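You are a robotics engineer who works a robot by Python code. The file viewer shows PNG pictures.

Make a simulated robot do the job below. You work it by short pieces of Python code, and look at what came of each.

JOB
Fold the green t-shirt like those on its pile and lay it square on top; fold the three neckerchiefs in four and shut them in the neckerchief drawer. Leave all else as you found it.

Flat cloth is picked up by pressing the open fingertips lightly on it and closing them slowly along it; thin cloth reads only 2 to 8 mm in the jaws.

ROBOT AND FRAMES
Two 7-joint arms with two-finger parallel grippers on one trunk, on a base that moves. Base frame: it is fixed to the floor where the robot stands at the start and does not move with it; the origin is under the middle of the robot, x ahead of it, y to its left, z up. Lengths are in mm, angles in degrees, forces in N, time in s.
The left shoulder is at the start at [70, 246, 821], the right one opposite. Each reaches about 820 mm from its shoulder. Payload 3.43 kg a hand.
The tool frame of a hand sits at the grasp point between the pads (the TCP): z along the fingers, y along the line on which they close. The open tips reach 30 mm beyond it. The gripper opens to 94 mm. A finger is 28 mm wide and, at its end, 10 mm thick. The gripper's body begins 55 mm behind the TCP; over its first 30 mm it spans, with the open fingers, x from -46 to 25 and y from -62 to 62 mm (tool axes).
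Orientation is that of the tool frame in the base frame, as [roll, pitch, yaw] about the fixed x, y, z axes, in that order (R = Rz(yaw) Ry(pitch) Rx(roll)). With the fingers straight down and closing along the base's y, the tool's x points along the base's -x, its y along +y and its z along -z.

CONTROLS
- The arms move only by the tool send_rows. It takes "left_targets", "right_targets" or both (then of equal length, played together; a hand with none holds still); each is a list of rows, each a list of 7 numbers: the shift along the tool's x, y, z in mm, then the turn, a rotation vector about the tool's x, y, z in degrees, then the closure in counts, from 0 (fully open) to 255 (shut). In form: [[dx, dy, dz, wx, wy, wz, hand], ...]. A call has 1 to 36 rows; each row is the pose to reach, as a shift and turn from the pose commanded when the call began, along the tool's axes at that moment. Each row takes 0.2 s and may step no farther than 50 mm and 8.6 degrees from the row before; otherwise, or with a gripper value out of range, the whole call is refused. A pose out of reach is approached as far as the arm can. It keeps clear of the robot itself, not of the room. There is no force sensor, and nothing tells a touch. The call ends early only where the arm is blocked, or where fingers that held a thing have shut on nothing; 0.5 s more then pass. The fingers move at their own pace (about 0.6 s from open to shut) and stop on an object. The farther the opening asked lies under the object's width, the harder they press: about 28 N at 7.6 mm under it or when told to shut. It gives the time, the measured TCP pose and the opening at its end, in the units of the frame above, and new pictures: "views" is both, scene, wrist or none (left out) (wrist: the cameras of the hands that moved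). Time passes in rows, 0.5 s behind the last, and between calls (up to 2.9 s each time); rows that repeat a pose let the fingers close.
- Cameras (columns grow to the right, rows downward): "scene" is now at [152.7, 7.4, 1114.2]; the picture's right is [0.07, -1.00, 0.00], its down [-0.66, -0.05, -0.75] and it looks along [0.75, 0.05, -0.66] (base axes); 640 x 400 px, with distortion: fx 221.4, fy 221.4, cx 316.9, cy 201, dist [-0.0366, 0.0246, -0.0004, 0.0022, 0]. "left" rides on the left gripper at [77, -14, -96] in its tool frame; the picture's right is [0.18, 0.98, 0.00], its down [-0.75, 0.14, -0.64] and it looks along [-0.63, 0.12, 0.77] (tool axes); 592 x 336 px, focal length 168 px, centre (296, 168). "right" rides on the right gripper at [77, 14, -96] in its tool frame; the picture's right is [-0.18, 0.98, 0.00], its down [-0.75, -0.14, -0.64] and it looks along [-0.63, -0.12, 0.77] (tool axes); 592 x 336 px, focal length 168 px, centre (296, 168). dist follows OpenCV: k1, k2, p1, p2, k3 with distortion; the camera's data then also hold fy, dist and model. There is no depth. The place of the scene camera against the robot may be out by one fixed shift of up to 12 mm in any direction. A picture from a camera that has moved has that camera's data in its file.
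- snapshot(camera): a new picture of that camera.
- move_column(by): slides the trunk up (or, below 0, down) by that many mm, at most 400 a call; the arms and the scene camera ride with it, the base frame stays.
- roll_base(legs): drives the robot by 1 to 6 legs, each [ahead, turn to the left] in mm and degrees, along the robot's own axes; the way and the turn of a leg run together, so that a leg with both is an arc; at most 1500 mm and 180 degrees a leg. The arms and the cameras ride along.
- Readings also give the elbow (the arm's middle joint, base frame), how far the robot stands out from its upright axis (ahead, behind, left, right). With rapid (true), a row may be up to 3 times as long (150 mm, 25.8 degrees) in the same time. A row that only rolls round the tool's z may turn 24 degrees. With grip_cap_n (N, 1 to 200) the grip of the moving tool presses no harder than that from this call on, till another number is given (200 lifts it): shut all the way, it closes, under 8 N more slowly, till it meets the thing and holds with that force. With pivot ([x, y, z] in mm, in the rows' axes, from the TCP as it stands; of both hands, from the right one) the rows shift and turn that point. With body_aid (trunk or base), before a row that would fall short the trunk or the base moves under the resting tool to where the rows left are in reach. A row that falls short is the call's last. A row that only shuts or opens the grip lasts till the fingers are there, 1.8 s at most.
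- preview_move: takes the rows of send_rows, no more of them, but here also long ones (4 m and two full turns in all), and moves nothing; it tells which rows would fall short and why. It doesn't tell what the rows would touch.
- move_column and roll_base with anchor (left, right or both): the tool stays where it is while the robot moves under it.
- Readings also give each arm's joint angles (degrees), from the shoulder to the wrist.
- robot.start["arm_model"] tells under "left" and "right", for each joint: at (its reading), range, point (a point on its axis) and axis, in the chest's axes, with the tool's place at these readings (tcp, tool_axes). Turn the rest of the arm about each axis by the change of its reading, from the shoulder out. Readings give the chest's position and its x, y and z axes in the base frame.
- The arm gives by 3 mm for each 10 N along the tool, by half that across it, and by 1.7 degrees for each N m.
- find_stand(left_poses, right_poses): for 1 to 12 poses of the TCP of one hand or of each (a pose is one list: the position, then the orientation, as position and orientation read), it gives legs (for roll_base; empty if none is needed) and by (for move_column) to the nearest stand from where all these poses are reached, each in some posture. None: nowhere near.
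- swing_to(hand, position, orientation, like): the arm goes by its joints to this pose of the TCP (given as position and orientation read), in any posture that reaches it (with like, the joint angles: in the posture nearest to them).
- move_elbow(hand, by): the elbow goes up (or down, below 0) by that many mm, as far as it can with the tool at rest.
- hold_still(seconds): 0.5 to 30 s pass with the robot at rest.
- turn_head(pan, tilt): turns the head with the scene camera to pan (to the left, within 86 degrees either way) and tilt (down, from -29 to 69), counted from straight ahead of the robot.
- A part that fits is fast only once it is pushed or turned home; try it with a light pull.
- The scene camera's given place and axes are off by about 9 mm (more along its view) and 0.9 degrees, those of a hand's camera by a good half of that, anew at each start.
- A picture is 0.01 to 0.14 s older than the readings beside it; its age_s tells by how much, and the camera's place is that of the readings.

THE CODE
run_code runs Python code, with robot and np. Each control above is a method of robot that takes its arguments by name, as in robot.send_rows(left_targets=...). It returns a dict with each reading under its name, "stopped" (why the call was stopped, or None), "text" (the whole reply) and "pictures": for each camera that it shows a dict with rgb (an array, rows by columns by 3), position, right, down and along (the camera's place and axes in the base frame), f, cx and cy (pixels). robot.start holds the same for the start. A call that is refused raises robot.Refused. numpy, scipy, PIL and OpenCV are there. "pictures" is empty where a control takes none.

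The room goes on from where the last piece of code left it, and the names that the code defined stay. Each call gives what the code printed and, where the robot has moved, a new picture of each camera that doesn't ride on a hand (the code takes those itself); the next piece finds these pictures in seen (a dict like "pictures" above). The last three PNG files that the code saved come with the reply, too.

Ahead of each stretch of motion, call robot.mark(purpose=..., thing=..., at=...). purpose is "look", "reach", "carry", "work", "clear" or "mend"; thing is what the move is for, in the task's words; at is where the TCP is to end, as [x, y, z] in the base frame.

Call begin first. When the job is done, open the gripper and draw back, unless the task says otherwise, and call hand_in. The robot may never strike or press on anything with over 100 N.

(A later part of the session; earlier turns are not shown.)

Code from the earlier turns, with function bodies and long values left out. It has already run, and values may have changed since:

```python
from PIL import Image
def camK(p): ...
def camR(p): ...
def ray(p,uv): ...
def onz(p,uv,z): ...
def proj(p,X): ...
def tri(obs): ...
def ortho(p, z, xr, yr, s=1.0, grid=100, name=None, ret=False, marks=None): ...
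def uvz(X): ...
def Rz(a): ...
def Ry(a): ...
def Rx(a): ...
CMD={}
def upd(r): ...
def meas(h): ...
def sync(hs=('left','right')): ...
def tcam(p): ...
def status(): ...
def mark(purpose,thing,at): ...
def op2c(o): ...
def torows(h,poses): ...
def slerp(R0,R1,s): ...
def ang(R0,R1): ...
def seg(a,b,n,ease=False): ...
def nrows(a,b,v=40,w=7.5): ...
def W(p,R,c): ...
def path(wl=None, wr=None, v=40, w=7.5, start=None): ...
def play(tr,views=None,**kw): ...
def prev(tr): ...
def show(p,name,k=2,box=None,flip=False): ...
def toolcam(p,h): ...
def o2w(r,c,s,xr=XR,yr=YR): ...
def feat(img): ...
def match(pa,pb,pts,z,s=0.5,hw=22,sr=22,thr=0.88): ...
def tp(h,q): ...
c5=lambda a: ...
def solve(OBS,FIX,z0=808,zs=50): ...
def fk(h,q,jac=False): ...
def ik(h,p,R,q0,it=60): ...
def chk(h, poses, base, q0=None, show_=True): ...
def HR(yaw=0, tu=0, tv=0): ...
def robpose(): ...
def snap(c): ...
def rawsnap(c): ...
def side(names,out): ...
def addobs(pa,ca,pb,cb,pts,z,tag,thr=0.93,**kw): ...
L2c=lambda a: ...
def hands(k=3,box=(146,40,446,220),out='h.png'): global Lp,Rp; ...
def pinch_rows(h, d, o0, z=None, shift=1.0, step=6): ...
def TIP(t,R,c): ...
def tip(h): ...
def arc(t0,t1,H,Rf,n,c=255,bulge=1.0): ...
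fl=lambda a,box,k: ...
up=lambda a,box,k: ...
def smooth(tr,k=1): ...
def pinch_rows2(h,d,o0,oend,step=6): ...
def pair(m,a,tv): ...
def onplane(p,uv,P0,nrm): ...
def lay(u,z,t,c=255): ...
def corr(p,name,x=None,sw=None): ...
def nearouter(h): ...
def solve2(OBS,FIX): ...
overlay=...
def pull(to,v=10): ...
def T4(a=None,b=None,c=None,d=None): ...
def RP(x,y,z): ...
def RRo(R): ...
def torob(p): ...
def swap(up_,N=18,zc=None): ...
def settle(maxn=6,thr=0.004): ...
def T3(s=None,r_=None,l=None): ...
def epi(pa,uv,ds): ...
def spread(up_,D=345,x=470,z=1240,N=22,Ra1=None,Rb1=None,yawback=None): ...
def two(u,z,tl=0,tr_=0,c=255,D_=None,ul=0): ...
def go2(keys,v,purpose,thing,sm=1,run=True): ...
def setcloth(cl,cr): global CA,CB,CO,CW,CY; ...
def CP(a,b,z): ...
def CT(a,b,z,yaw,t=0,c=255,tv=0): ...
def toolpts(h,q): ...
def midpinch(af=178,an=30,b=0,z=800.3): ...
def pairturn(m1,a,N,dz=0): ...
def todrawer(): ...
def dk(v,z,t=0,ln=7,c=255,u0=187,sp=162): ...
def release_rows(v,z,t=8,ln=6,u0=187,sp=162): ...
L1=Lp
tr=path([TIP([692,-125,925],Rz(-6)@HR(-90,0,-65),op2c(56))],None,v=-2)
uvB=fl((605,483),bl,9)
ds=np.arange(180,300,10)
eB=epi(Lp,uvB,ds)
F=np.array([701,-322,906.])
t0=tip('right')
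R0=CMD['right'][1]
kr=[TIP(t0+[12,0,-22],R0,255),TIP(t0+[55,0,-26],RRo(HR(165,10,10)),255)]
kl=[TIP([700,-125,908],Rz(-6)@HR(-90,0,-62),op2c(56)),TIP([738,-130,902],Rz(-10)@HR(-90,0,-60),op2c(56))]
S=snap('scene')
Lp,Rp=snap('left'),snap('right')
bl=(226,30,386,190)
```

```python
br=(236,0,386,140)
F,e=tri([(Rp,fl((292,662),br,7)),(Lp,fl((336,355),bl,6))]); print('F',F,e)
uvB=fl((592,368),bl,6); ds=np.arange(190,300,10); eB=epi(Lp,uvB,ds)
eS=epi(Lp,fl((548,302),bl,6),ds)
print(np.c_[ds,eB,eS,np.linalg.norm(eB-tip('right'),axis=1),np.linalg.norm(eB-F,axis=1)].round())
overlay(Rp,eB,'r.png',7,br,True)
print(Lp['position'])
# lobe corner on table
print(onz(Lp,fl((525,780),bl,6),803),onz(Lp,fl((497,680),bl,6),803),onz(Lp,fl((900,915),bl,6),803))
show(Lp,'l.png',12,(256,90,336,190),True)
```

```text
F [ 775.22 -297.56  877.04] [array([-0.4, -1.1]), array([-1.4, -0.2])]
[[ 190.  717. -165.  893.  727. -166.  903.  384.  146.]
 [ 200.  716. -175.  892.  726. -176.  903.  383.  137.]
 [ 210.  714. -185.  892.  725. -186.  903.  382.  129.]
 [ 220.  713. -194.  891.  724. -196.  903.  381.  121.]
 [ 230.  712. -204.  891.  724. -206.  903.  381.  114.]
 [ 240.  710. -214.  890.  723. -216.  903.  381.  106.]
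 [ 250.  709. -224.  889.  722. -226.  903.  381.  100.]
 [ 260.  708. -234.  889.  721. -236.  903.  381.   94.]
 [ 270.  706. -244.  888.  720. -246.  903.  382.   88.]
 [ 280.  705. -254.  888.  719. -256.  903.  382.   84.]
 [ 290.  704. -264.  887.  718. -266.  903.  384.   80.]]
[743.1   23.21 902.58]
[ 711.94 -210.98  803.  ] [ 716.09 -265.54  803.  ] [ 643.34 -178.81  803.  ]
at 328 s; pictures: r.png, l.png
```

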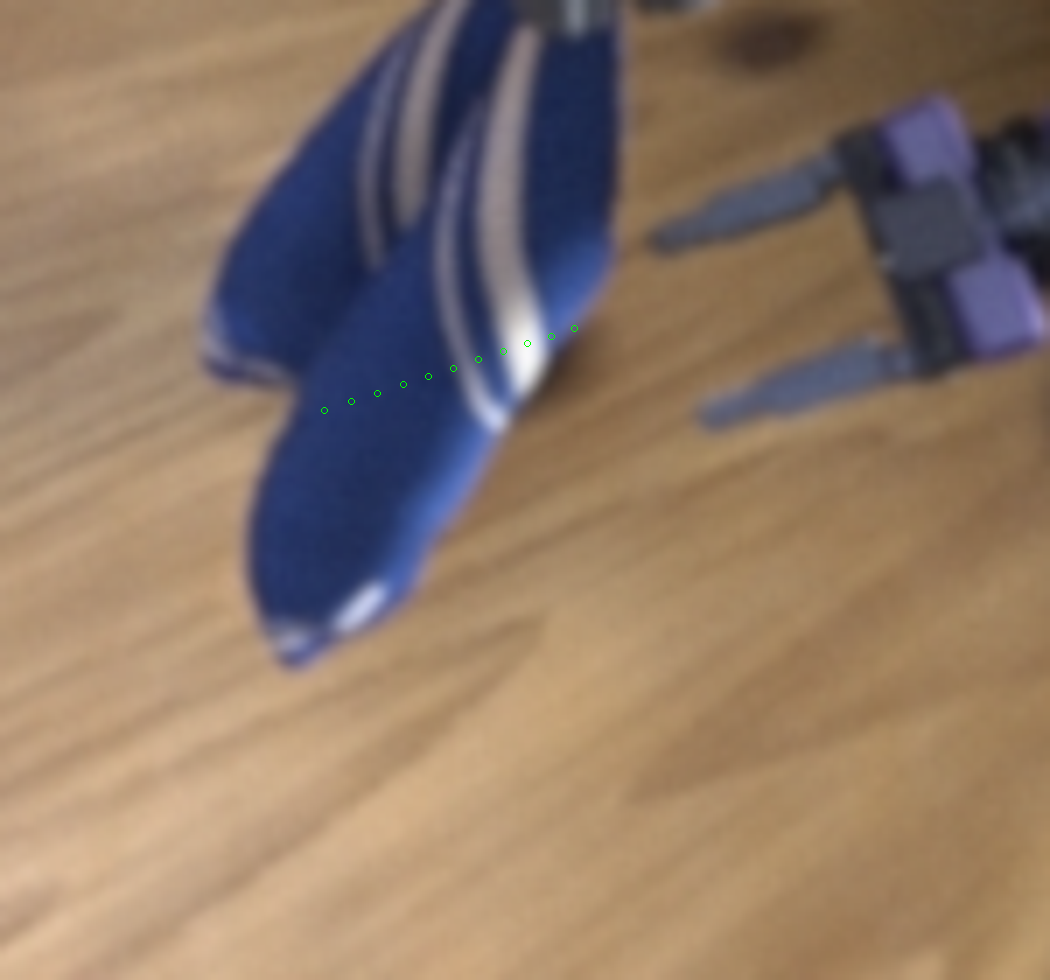

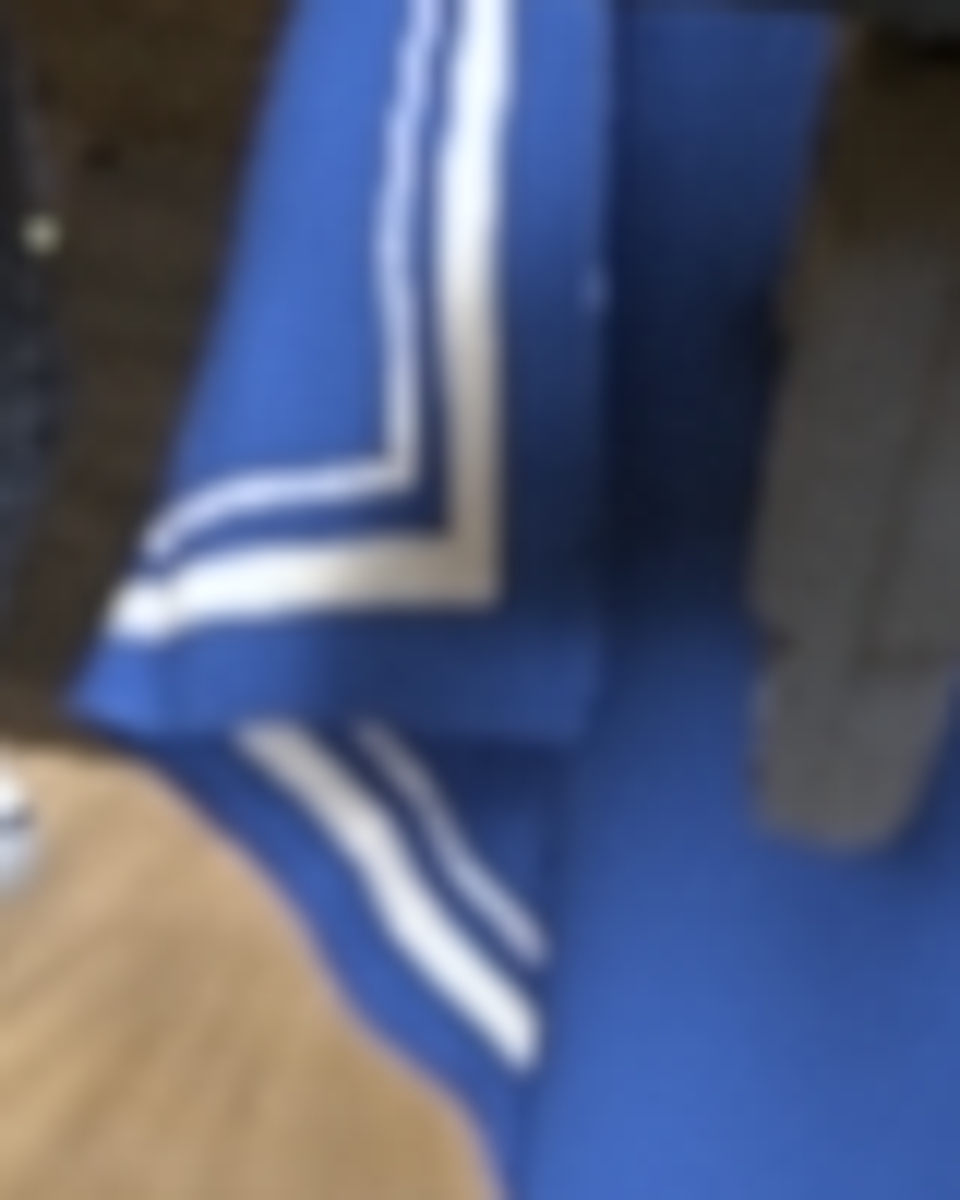

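```python
L2=Lp; bl2=(256,90,336,190)
tr=path([TIP([724,-178,903],Rz(2)@HR(-90,0,-73),op2c(50))],None,v=16); print(prev(tr))
mark('reach','side corner of the blue neckerchief',tr['left'][-1][0]); play(tr)
S=snap('scene'); Lp,Rp=snap('left'),snap('right')
bl=(236,50,366,190); show(Lp,'l.png',8,bl,True); print(Lp['position'])
```

```text
every row is in reach
[697.5  -30.27 869.36]
at 329 s; pictures: scene, l.png
```

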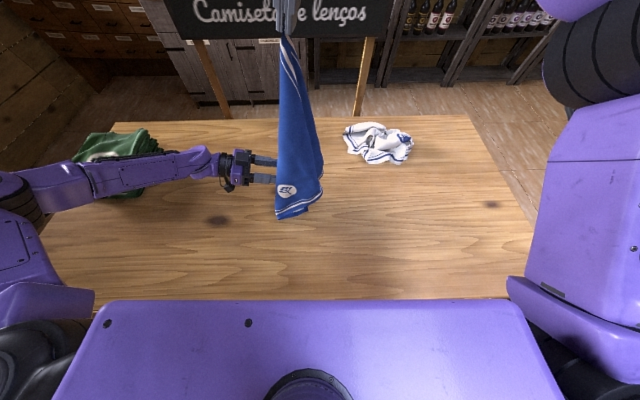

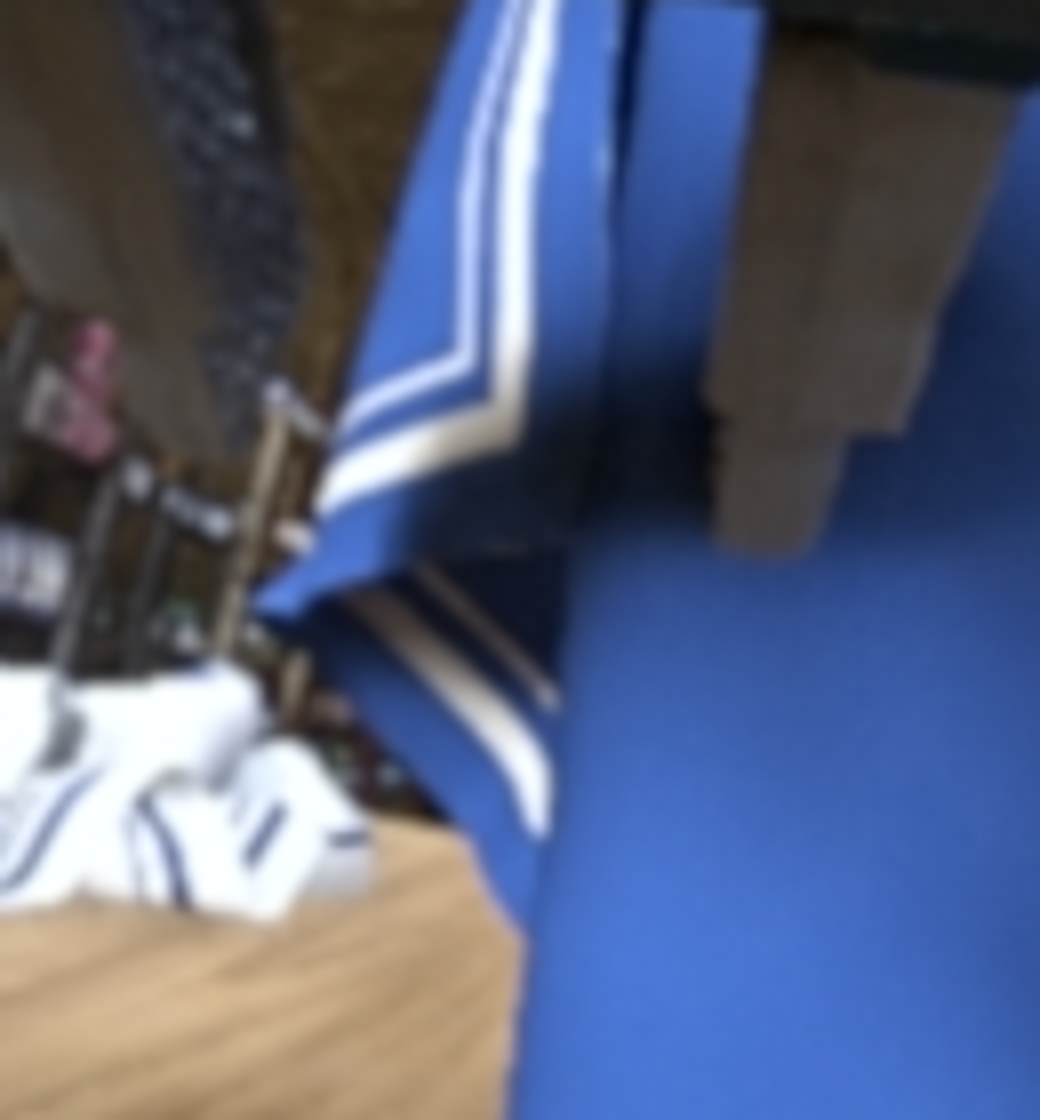

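```python
for n,a,b in [('stripe corner',(497,605),(520,440)),('thin corner',(415,487),(472,368)),('corner',(585,745),(578,538)),('F',(65,705),(250,605)),('spot',(597,285),(606,160))]:
    print(n,tri([(L2,fl(a,bl2,12)),(Lp,fl(b,bl,8))]))
print(tri([(L2,fl((525,1070),bl2,12)),(Lp,fl((540,835),bl,8))]))
# lobe silhouette rays
for q,P_,b_,k_ in [((560,800),L2,bl2,12),((575,560),Lp,bl,8)]:
    print(epi(P_,fl(q,b_,k_),np.array([180,200,220,240,260])).round())
```

```text
stripe corner (array([ 724.2 , -198.04,  902.95]), [array([ 0.1, -0.1]), array([-0.1,  0.1])])
thin corner (array([ 734.73, -211.13,  914.61]), [array([ 0.2, -0.2]), array([-0.2,  0.2])])
corner (array([ 713.86, -186.93,  890.57]), [array([-0.,  0.]), array([ 0., -0.])])
F (array([ 774.81, -261.5 ,  880.67]), [array([-0.1,  0.1]), array([ 0.1, -0.1])])
spot (array([ 719.06, -190.29,  938.78]), [array([-0.4,  0.2]), array([ 0.4, -0.3])])
(array([ 713.79, -191.17,  858.58]), [array([-0.7,  0.8]), array([ 1. , -1.2])])
[[ 720. -155.  888.]
 [ 717. -174.  886.]
 [ 715. -194.  884.]
 [ 712. -214.  882.]
 [ 709. -234.  881.]]
[[ 716. -208.  891.]
 [ 718. -228.  893.]
 [ 720. -248.  895.]
 [ 722. -267.  898.]
 [ 724. -287.  900.]]
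at 329 s; pictures: none, as the robot has not moved
```

```python
Rb=Rz(30)@HR(-90,0,-73); yv=Rb[:,1]; d=np.array([0.656,-0.755,0]); c0=np.array([707.2,-192.9,904])
def nf(s,o,R=Rb): return TIP(c0+s*d+R[:,1]*(o/2+5),R,op2c(o))
tr=path([nf(-18,40),nf(22,34)],None,v=[-4,9]); print(len(tr['left']),prev(tr),yv)
mark('reach','side corner of the blue neckerchief',tr['left'][-1][0]); play(tr)
S=snap('scene'); Lp,Rp=snap('left'),snap('right')
bl=(236,50,366,190); show(Lp,'l.png',8,bl,True); show(S,'s.png',8,(230,130,350,230))
```

```text
9 every row is in reach [ 0.87  0.5  -0.  ]
at 332 s; pictures: scene, l.png, s.png
```

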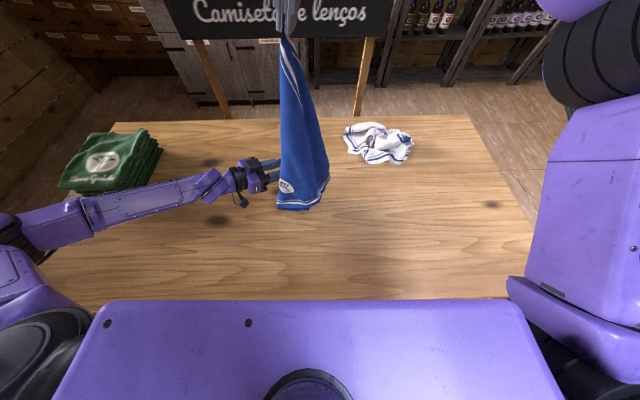

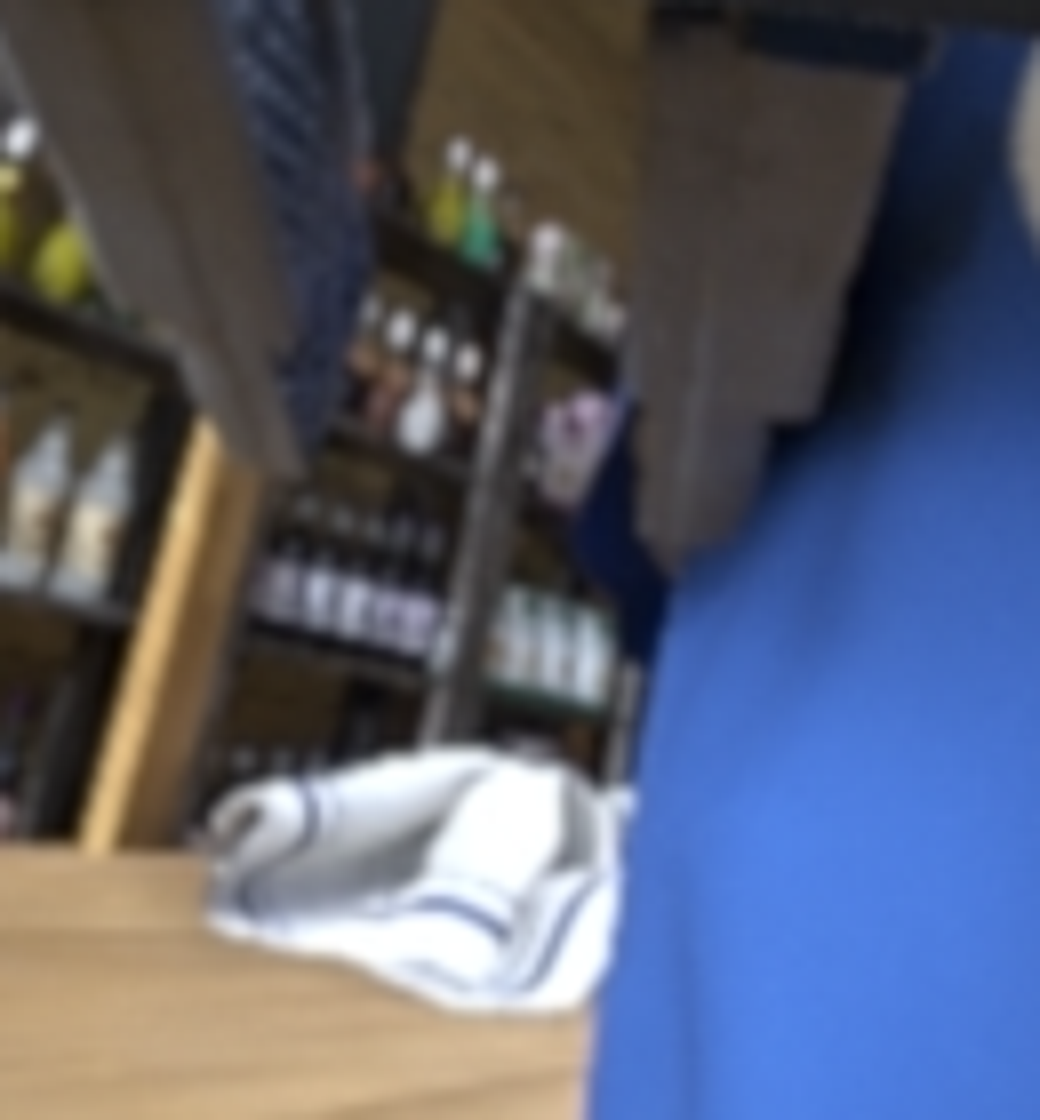

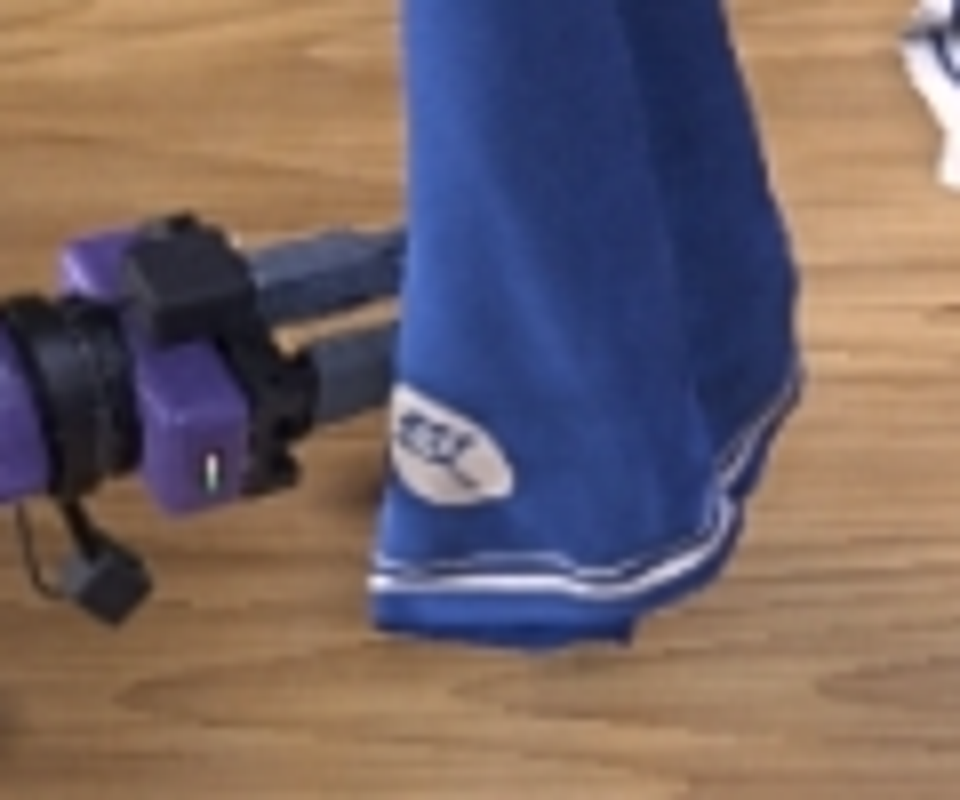

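```python
br=(236,0,386,140); show(Rp,'r.png',7,br,True); show(Lp,'l.png',14,(266,90,326,160),True)
print(tip('left'),Lp['position'])
for q in [(572,545),(630,665),(622,400)]: print(epi(Lp,fl(q,bl,8),np.array([160,190,220,250,280])).round())
```

```text
[ 740.68 -198.51  904.  ] [647.64 -80.42 870.61]
[[ 737. -212.  891.]
 [ 754. -236.  895.]
 [ 770. -261.  899.]
 [ 787. -285.  903.]
 [ 804. -310.  906.]]
[[ 730. -217.  880.]
 [ 746. -243.  881.]
 [ 761. -268.  883.]
 [ 777. -294.  885.]
 [ 792. -320.  886.]]
[[ 733. -211.  908.]
 [ 749. -235.  915.]
 [ 765. -259.  922.]
 [ 781. -284.  929.]
 [ 797. -308.  936.]]
at 332 s; pictures: r.png, l.png
```

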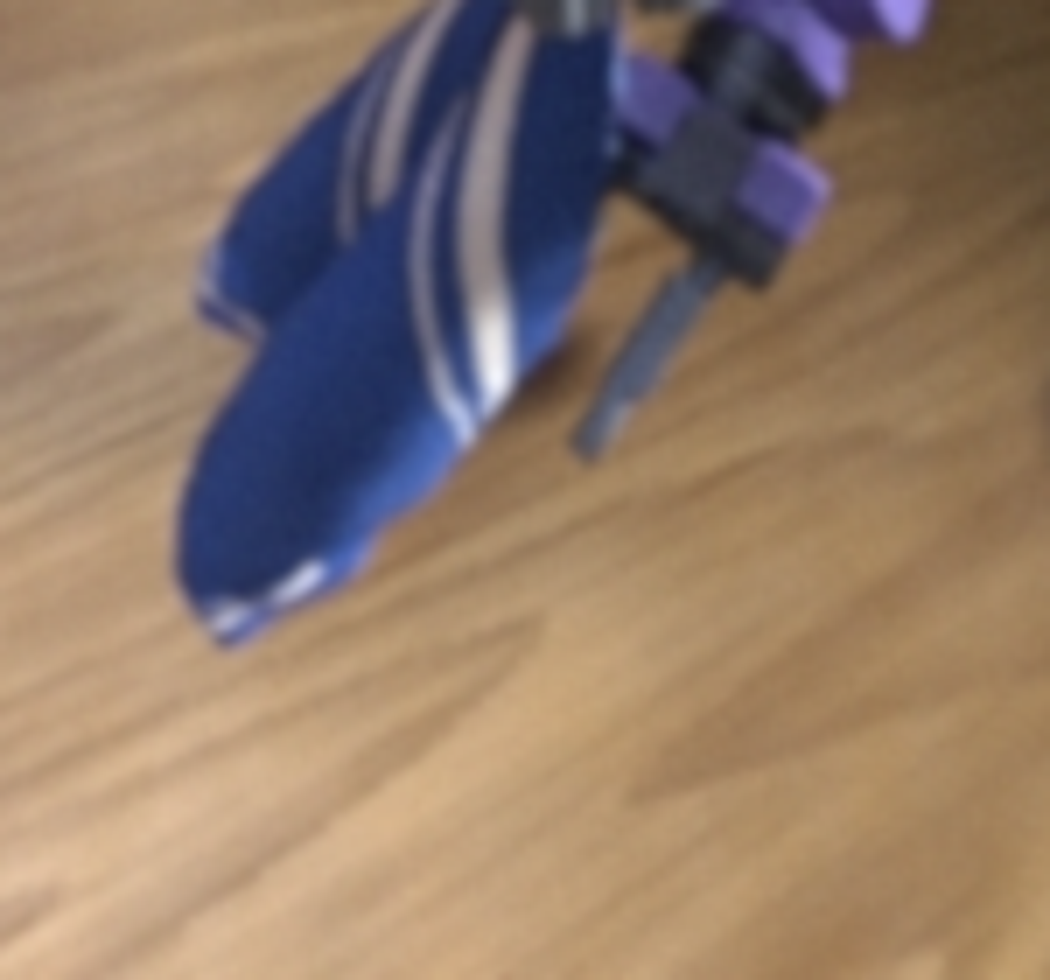

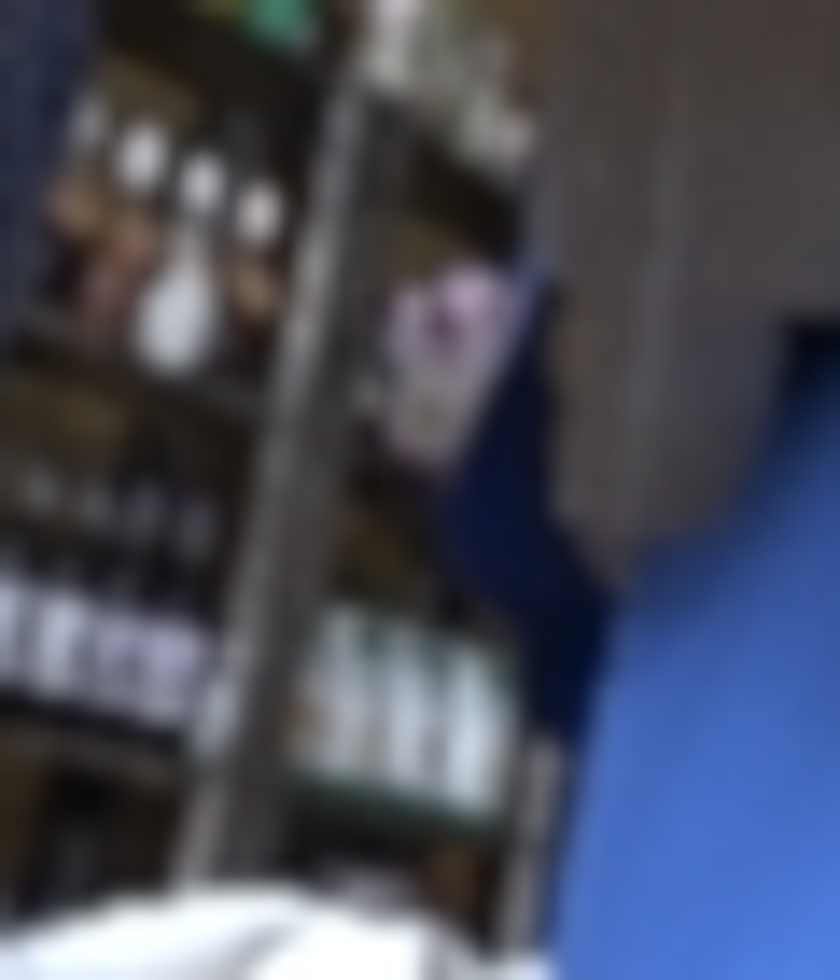

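```python
t0=tip('left'); Rb=Rz(30)@HR(-90,0,-66)
tr=path([TIP(t0+[0,0,-16]-5*Rb[:,1],Rb,op2c(34))],None,v=-3); print(prev(tr))
mark('reach','side corner of the blue neckerchief',tr['left'][-1][0]); play(tr)
S=snap('scene'); Lp,Rp=snap('left'),snap('right')
bl=(236,50,366,190); show(Lp,'l.png',8,bl,True); show(Rp,'r.png',7,br,True)
```

```text
every row is in reach
at 334 s; pictures: scene, l.png, r.png
```

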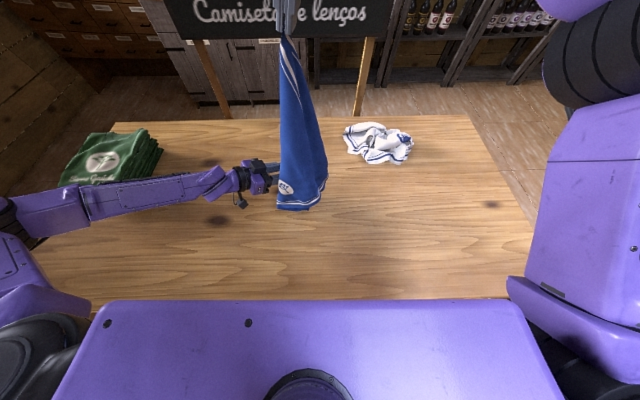

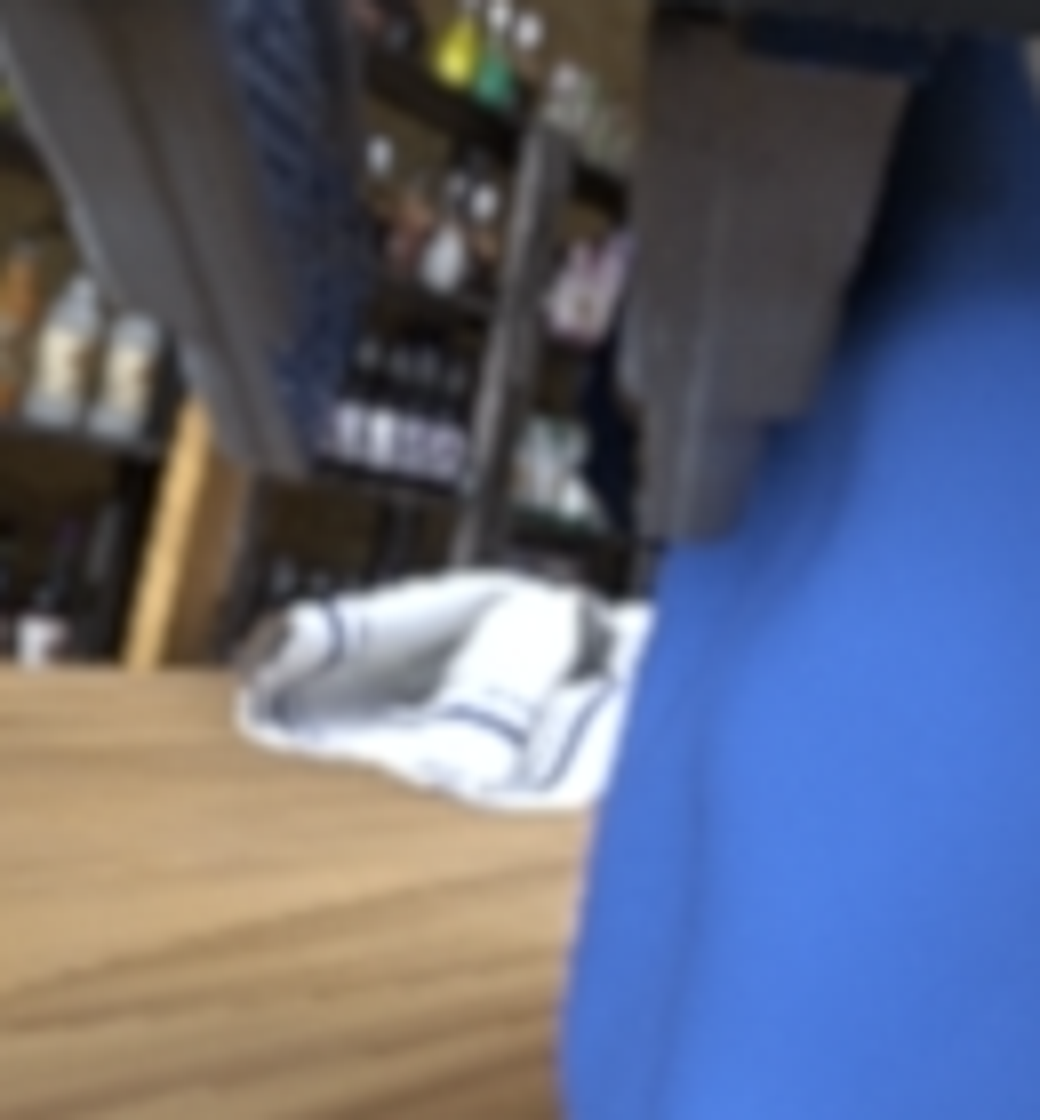

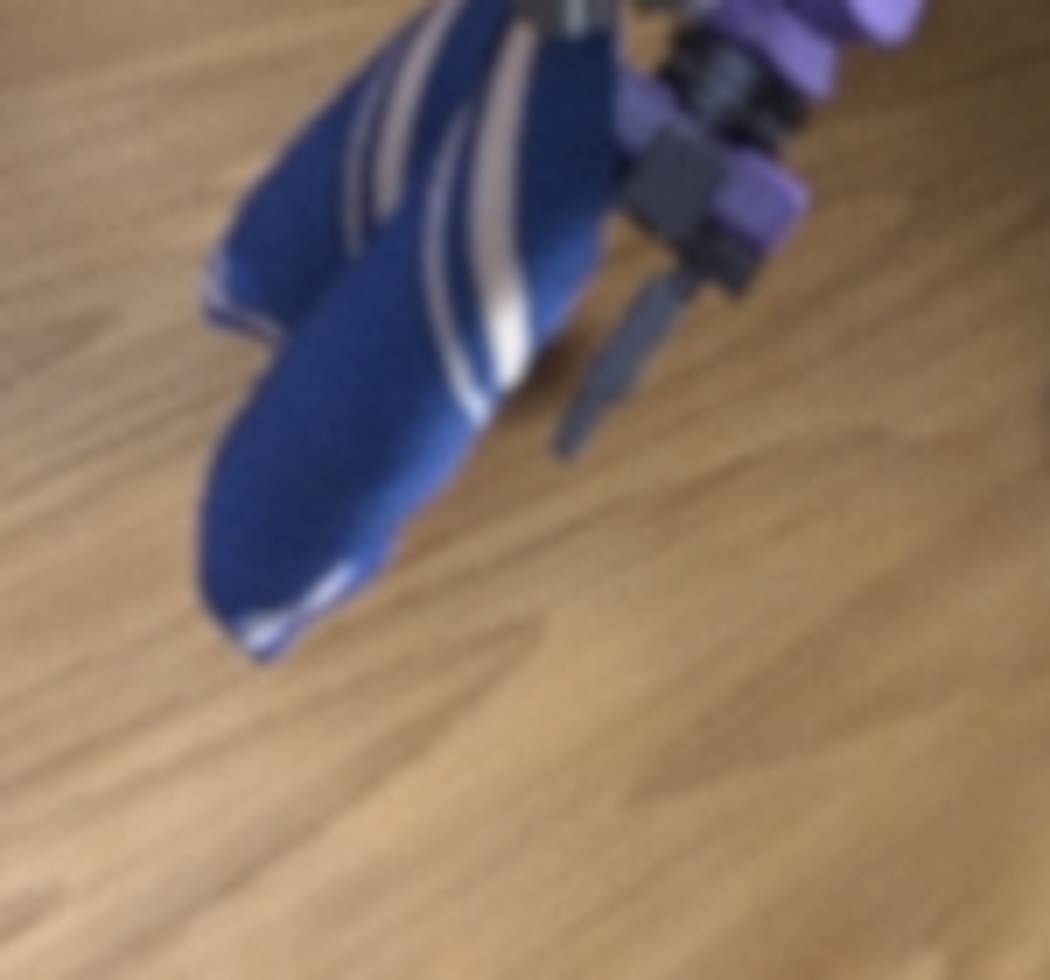

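```python
def enh(p,box,k,name,flip=True,g=0.55):
    a=p['rgb'][box[1]:box[3],box[0]:box[2]].astype(float)/255; a=(np.clip(a*1.5,0,1)**g*255).astype(np.uint8)
    im=Image.fromarray(a).resize((a.shape[1]*k,a.shape[0]*k),Image.BICUBIC); (im.rotate(180) if flip else im).save(name)
acc=np.mean([snap('left')['rgb'].astype(float) for _ in range(6)],0); La=dict(Lp); La['rgb']=acc.astype(np.uint8)
bz=(266,105,326,185); enh(La,bz,14,'l.png')
print(tip('left'),Lp['position'])
for q in [(585,400),(590,465),(630,530),(620,350)]: print(epi(Lp,fl(q,bl,8),np.array([120,140,160,190,220,250])).round().tolist())
```

```text
[ 736.35 -201.01  888.  ] [642.29 -80.42 873.13]
[[710.0, -179.0, 886.0], [721.0, -195.0, 888.0], [732.0, -212.0, 890.0], [749.0, -236.0, 894.0], [766.0, -261.0, 897.0], [783.0, -285.0, 900.0]]
[[709.0, -180.0, 881.0], [720.0, -196.0, 882.0], [731.0, -213.0, 883.0], [748.0, -238.0, 885.0], [765.0, -263.0, 887.0], [781.0, -288.0, 889.0]]
[[706.0, -182.0, 876.0], [716.0, -199.0, 876.0], [727.0, -216.0, 877.0], [742.0, -242.0, 877.0], [758.0, -267.0, 878.0], [774.0, -293.0, 879.0]]
[[708.0, -180.0, 891.0], [718.0, -196.0, 894.0], [729.0, -213.0, 897.0], [746.0, -237.0, 901.0], [762.0, -262.0, 906.0], [778.0, -287.0, 910.0]]
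at 334 s; pictures: l.png
```

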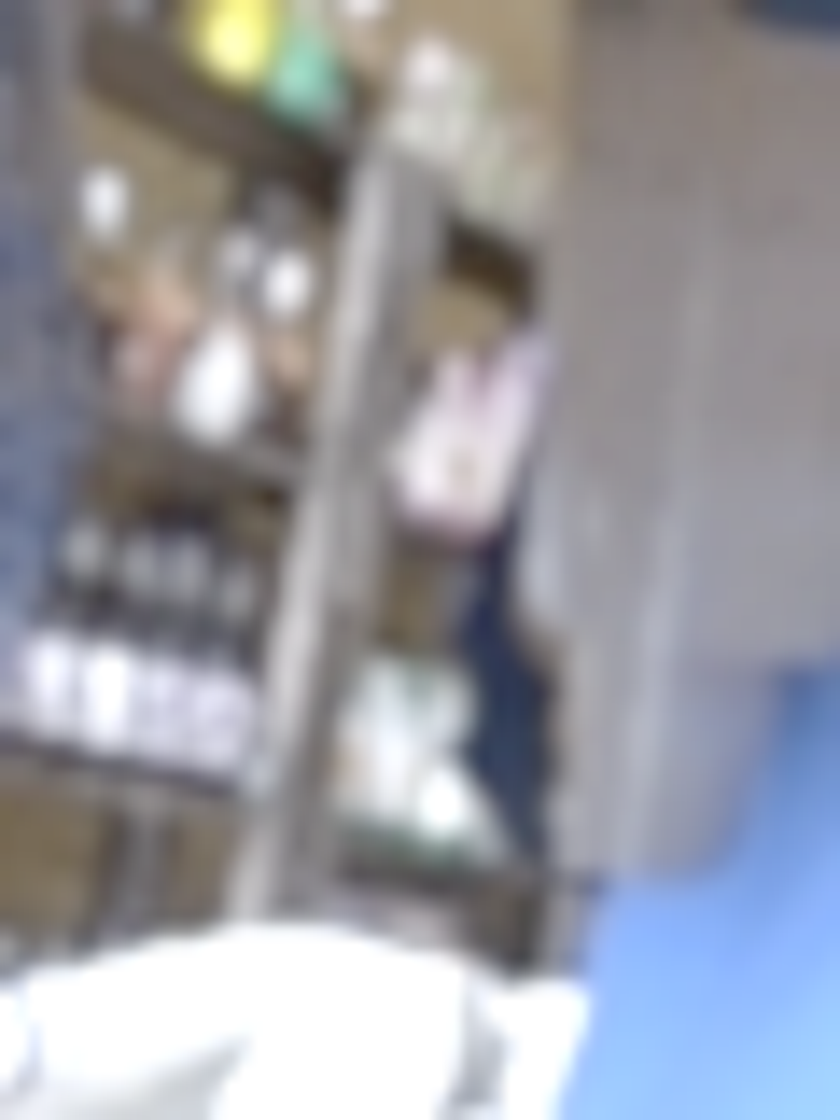

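```python
t0=tip('left')
tr=path([TIP(t0+17*Rb[:,1],Rb,op2c(68))],None,v=-4); print(prev(tr))
mark('look','side corner of the blue neckerchief',tr['left'][-1][0]); play(tr)
S=snap('scene'); Lp,Rp=snap('left'),snap('right')
bz=(236,85,336,185); enh(Lp,bz,11,'l.png',g=0.7)
```

```text
every row is in reach
at 335 s; pictures: scene, l.png
```

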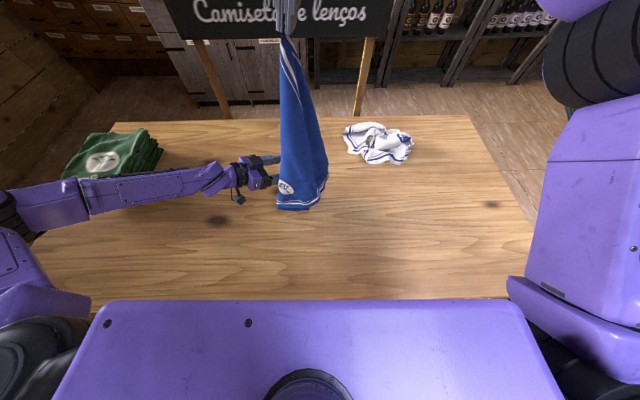

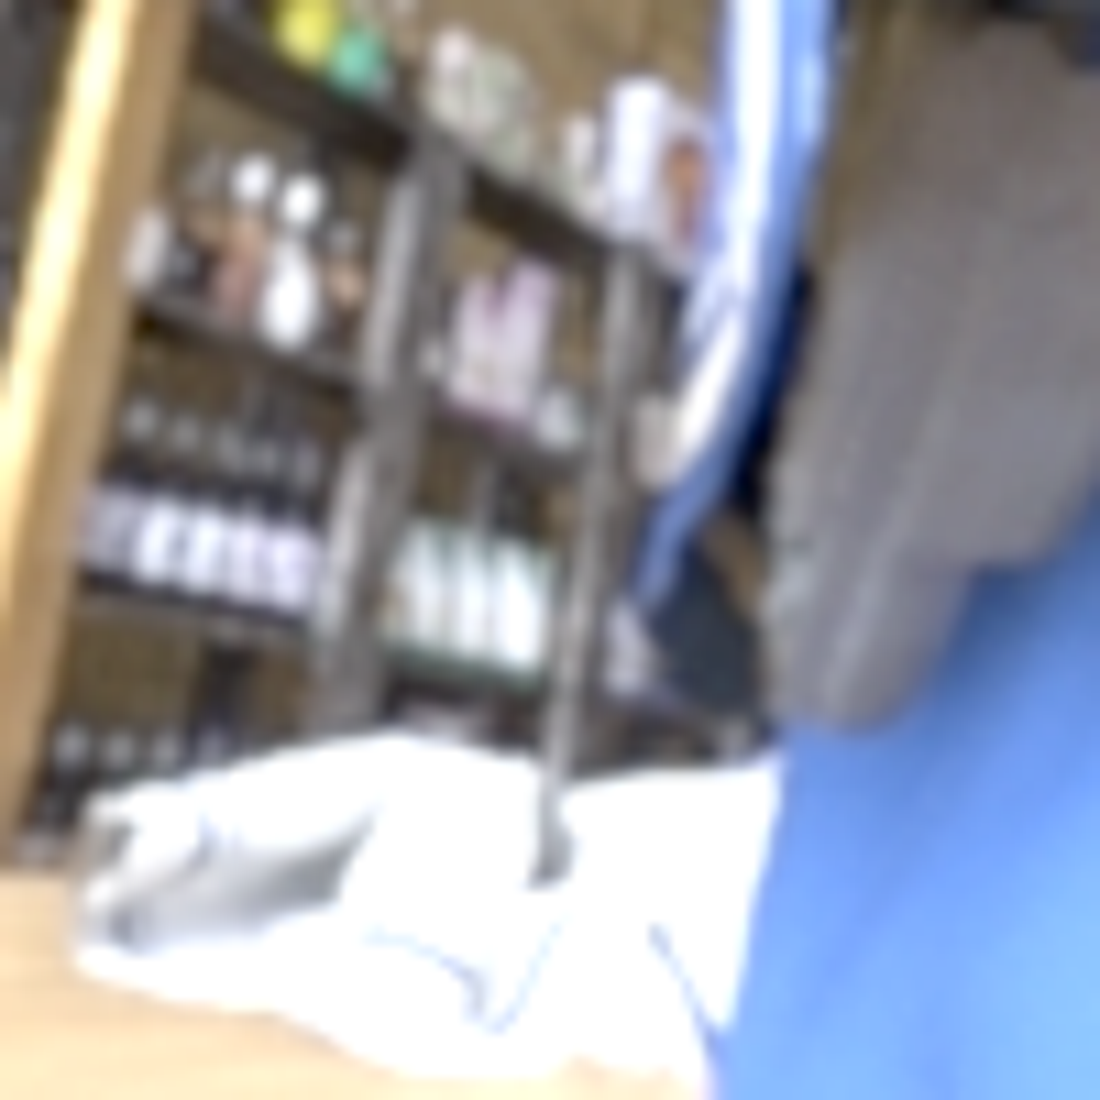

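```python
p,R,_=CMD['left']; t0=tip('left')
for n,q in [('corner',(750,405)),('stripe',(738,322)),('far',(642,600)),('edge up',(825,100))]:
    E=epi(Lp,fl(q,bz,11),np.array([110,125,140,155,170,200])); print(n); print(np.c_[E,(E-t0)@R].round())
show(Lp,'l.png',14,(246,110,316,190),True)
```

```text
corner
[[ 705. -169.  892.   14.  -28.  -41.]
 [ 712. -182.  895.    6.  -29.  -29.]
 [ 718. -195.  897.   -3.  -30.  -17.]
 [ 725. -208.  900.  -11.  -31.   -4.]
 [ 732. -222.  903.  -20.  -31.    8.]
 [ 745. -248.  908.  -36.  -33.   33.]]
stripe
[[ 706. -167.  897.   10.  -27.  -44.]
 [ 713. -180.  900.    1.  -27.  -32.]
 [ 719. -193.  903.   -8.  -28.  -20.]
 [ 726. -206.  906.  -17.  -29.   -8.]
 [ 733. -219.  910.  -26.  -29.    4.]
 [ 746. -245.  916.  -43.  -31.   28.]]
far
[[ 710. -168.  880.   24.  -23.  -35.]
 [ 717. -181.  881.   17.  -23.  -22.]
 [ 725. -194.  882.   10.  -24.   -8.]
 [ 732. -207.  883.    3.  -24.    5.]
 [ 739. -220.  884.   -4.  -24.   18.]
 [ 754. -246.  886.  -18.  -25.   45.]]
edge up
[[ 701. -165.  909.    0.  -30.  -53.]
 [ 707. -178.  915.  -10.  -31.  -42.]
 [ 713. -191.  920.  -21.  -32.  -31.]
 [ 719. -204.  925.  -31.  -33.  -20.]
 [ 725. -217.  930.  -41.  -34.  -10.]
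 [ 737. -242.  940.  -62.  -37.   12.]]
at 335 s; pictures: l.png
```

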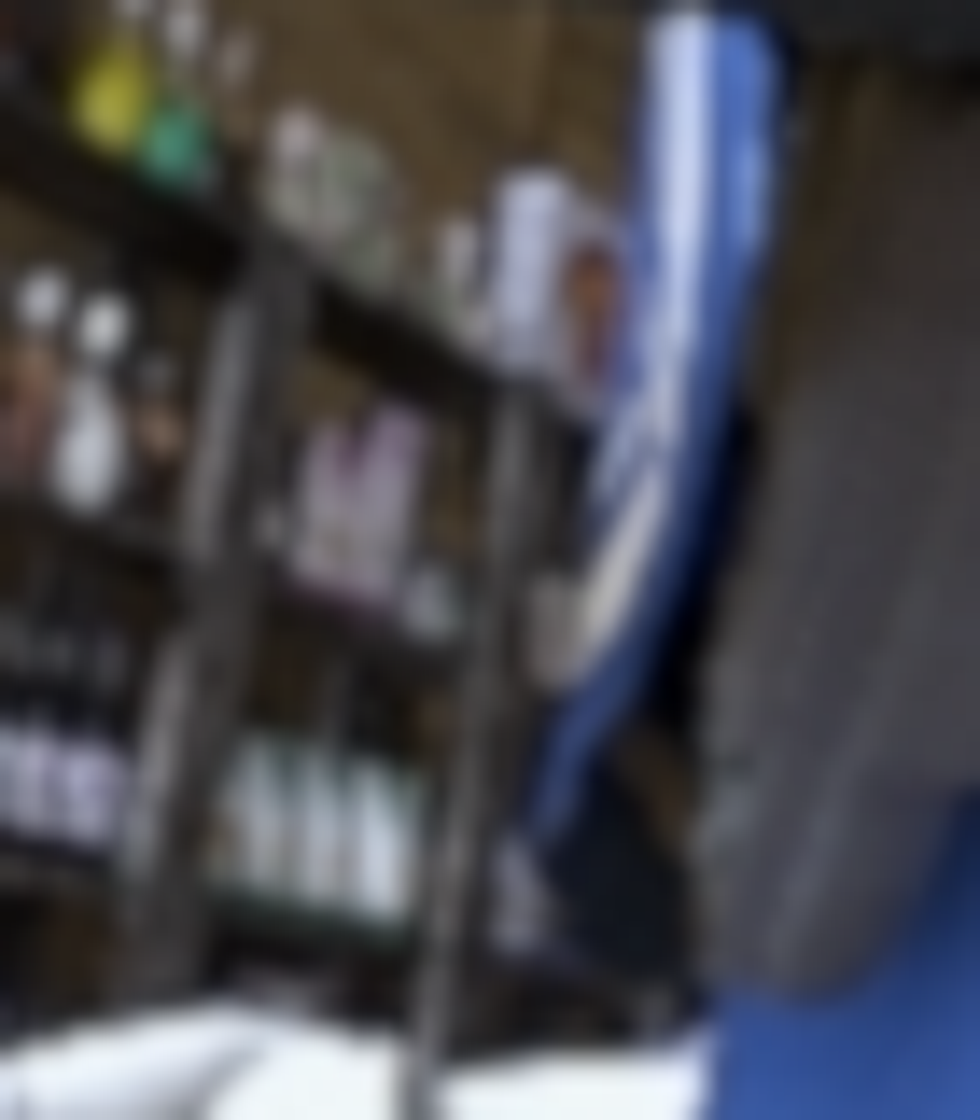

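```python
t0=tip('left'); yv=Rb[:,1]; n0=t0-34*yv
rows=[TIP(n0+yv*(o/2+5*s)+[0,0,6*s],Rb,op2c(o)) for o,s in [(50,.4),(32,.8),(14,1)]]
rows+=[TIP(n0+yv*(2+6)+[0,0,6],Rb,255)]*3
tr={'left':rows}; mark('reach','side corner of the blue neckerchief',rows[-1][0]); play(tr); status()
tr=path([TIP(tip('left')+[-5,70,40],Rz(15)@HR(-90,0,-60),255)],None,v=-4); print(prev(tr)); mark('work','blue neckerchief: spread it',tr['left'][-1][0]); play(tr); status()
S=snap('scene'); Lp,Rp=snap('left'),snap('right')
show(Lp,'l.png',6,(216,30,376,190),True); show(S,'s.png',5,(200,20,400,240)); show(Rp,'r.png',6,(216,0,386,150),True)
```

```text
left pos [ 715.19 -181.65  905.9 ] cmd [ 714.86 -181.78  906.2 ] z-axis [0.46, -0.79, -0.41] y-axis [0.87, 0.5, 0.0] open 1.7 elbow [ 454.39  219.95 1123.  ] q [81.0, 61.3, 69.6, 115.3, 28.6, 1.2, -136.2]
right pos [ 704.62 -242.81 1299.2 ] cmd [ 704.7  -242.74 1299.1 ] z-axis [0.18, 0.17, -0.97] y-axis [-0.27, -0.94, -0.21] open 2.0 elbow [ 487.83 -520.71 1346.  ] q [130.1, 6.8, 88.8, 60.9, -17.8, -120.8, -65.1]
t 336.8 robot [ 205.4  -258.65] -2.5 chest z 1159.1 out [580.0, 270.0, 560.0, 320.0] stopped None
every row is in reach
left pos [ 717.48 -110.67  949.2 ] cmd [ 716.84 -110.41  949.  ] z-axis [0.23, -0.84, -0.5] y-axis [0.96, 0.26, -0.0] open 1.7 elbow [ 458.54  201.9  1251.  ] q [127.2, 52.5, 23.4, 109.4, 29.7, -33.1, -109.5]
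right pos [ 704.71 -242.85 1299.3 ] cmd [ 704.7  -242.74 1299.1 ] z-axis [0.18, 0.17, -0.97] y-axis [-0.27, -0.94, -0.21] open 2.0 elbow [ 487.83 -520.71 1347.  ] q [130.1, 6.9, 88.8, 61.2, -17.9, -120.6, -65.1]
t 338.4 robot [ 205.4  -258.65] -2.5 chest z 1160.1 out [580.0, 270.0, 550.0, 320.0] stopped None
at 339 s; pictures: scene, l.png, s.png, r.png
```

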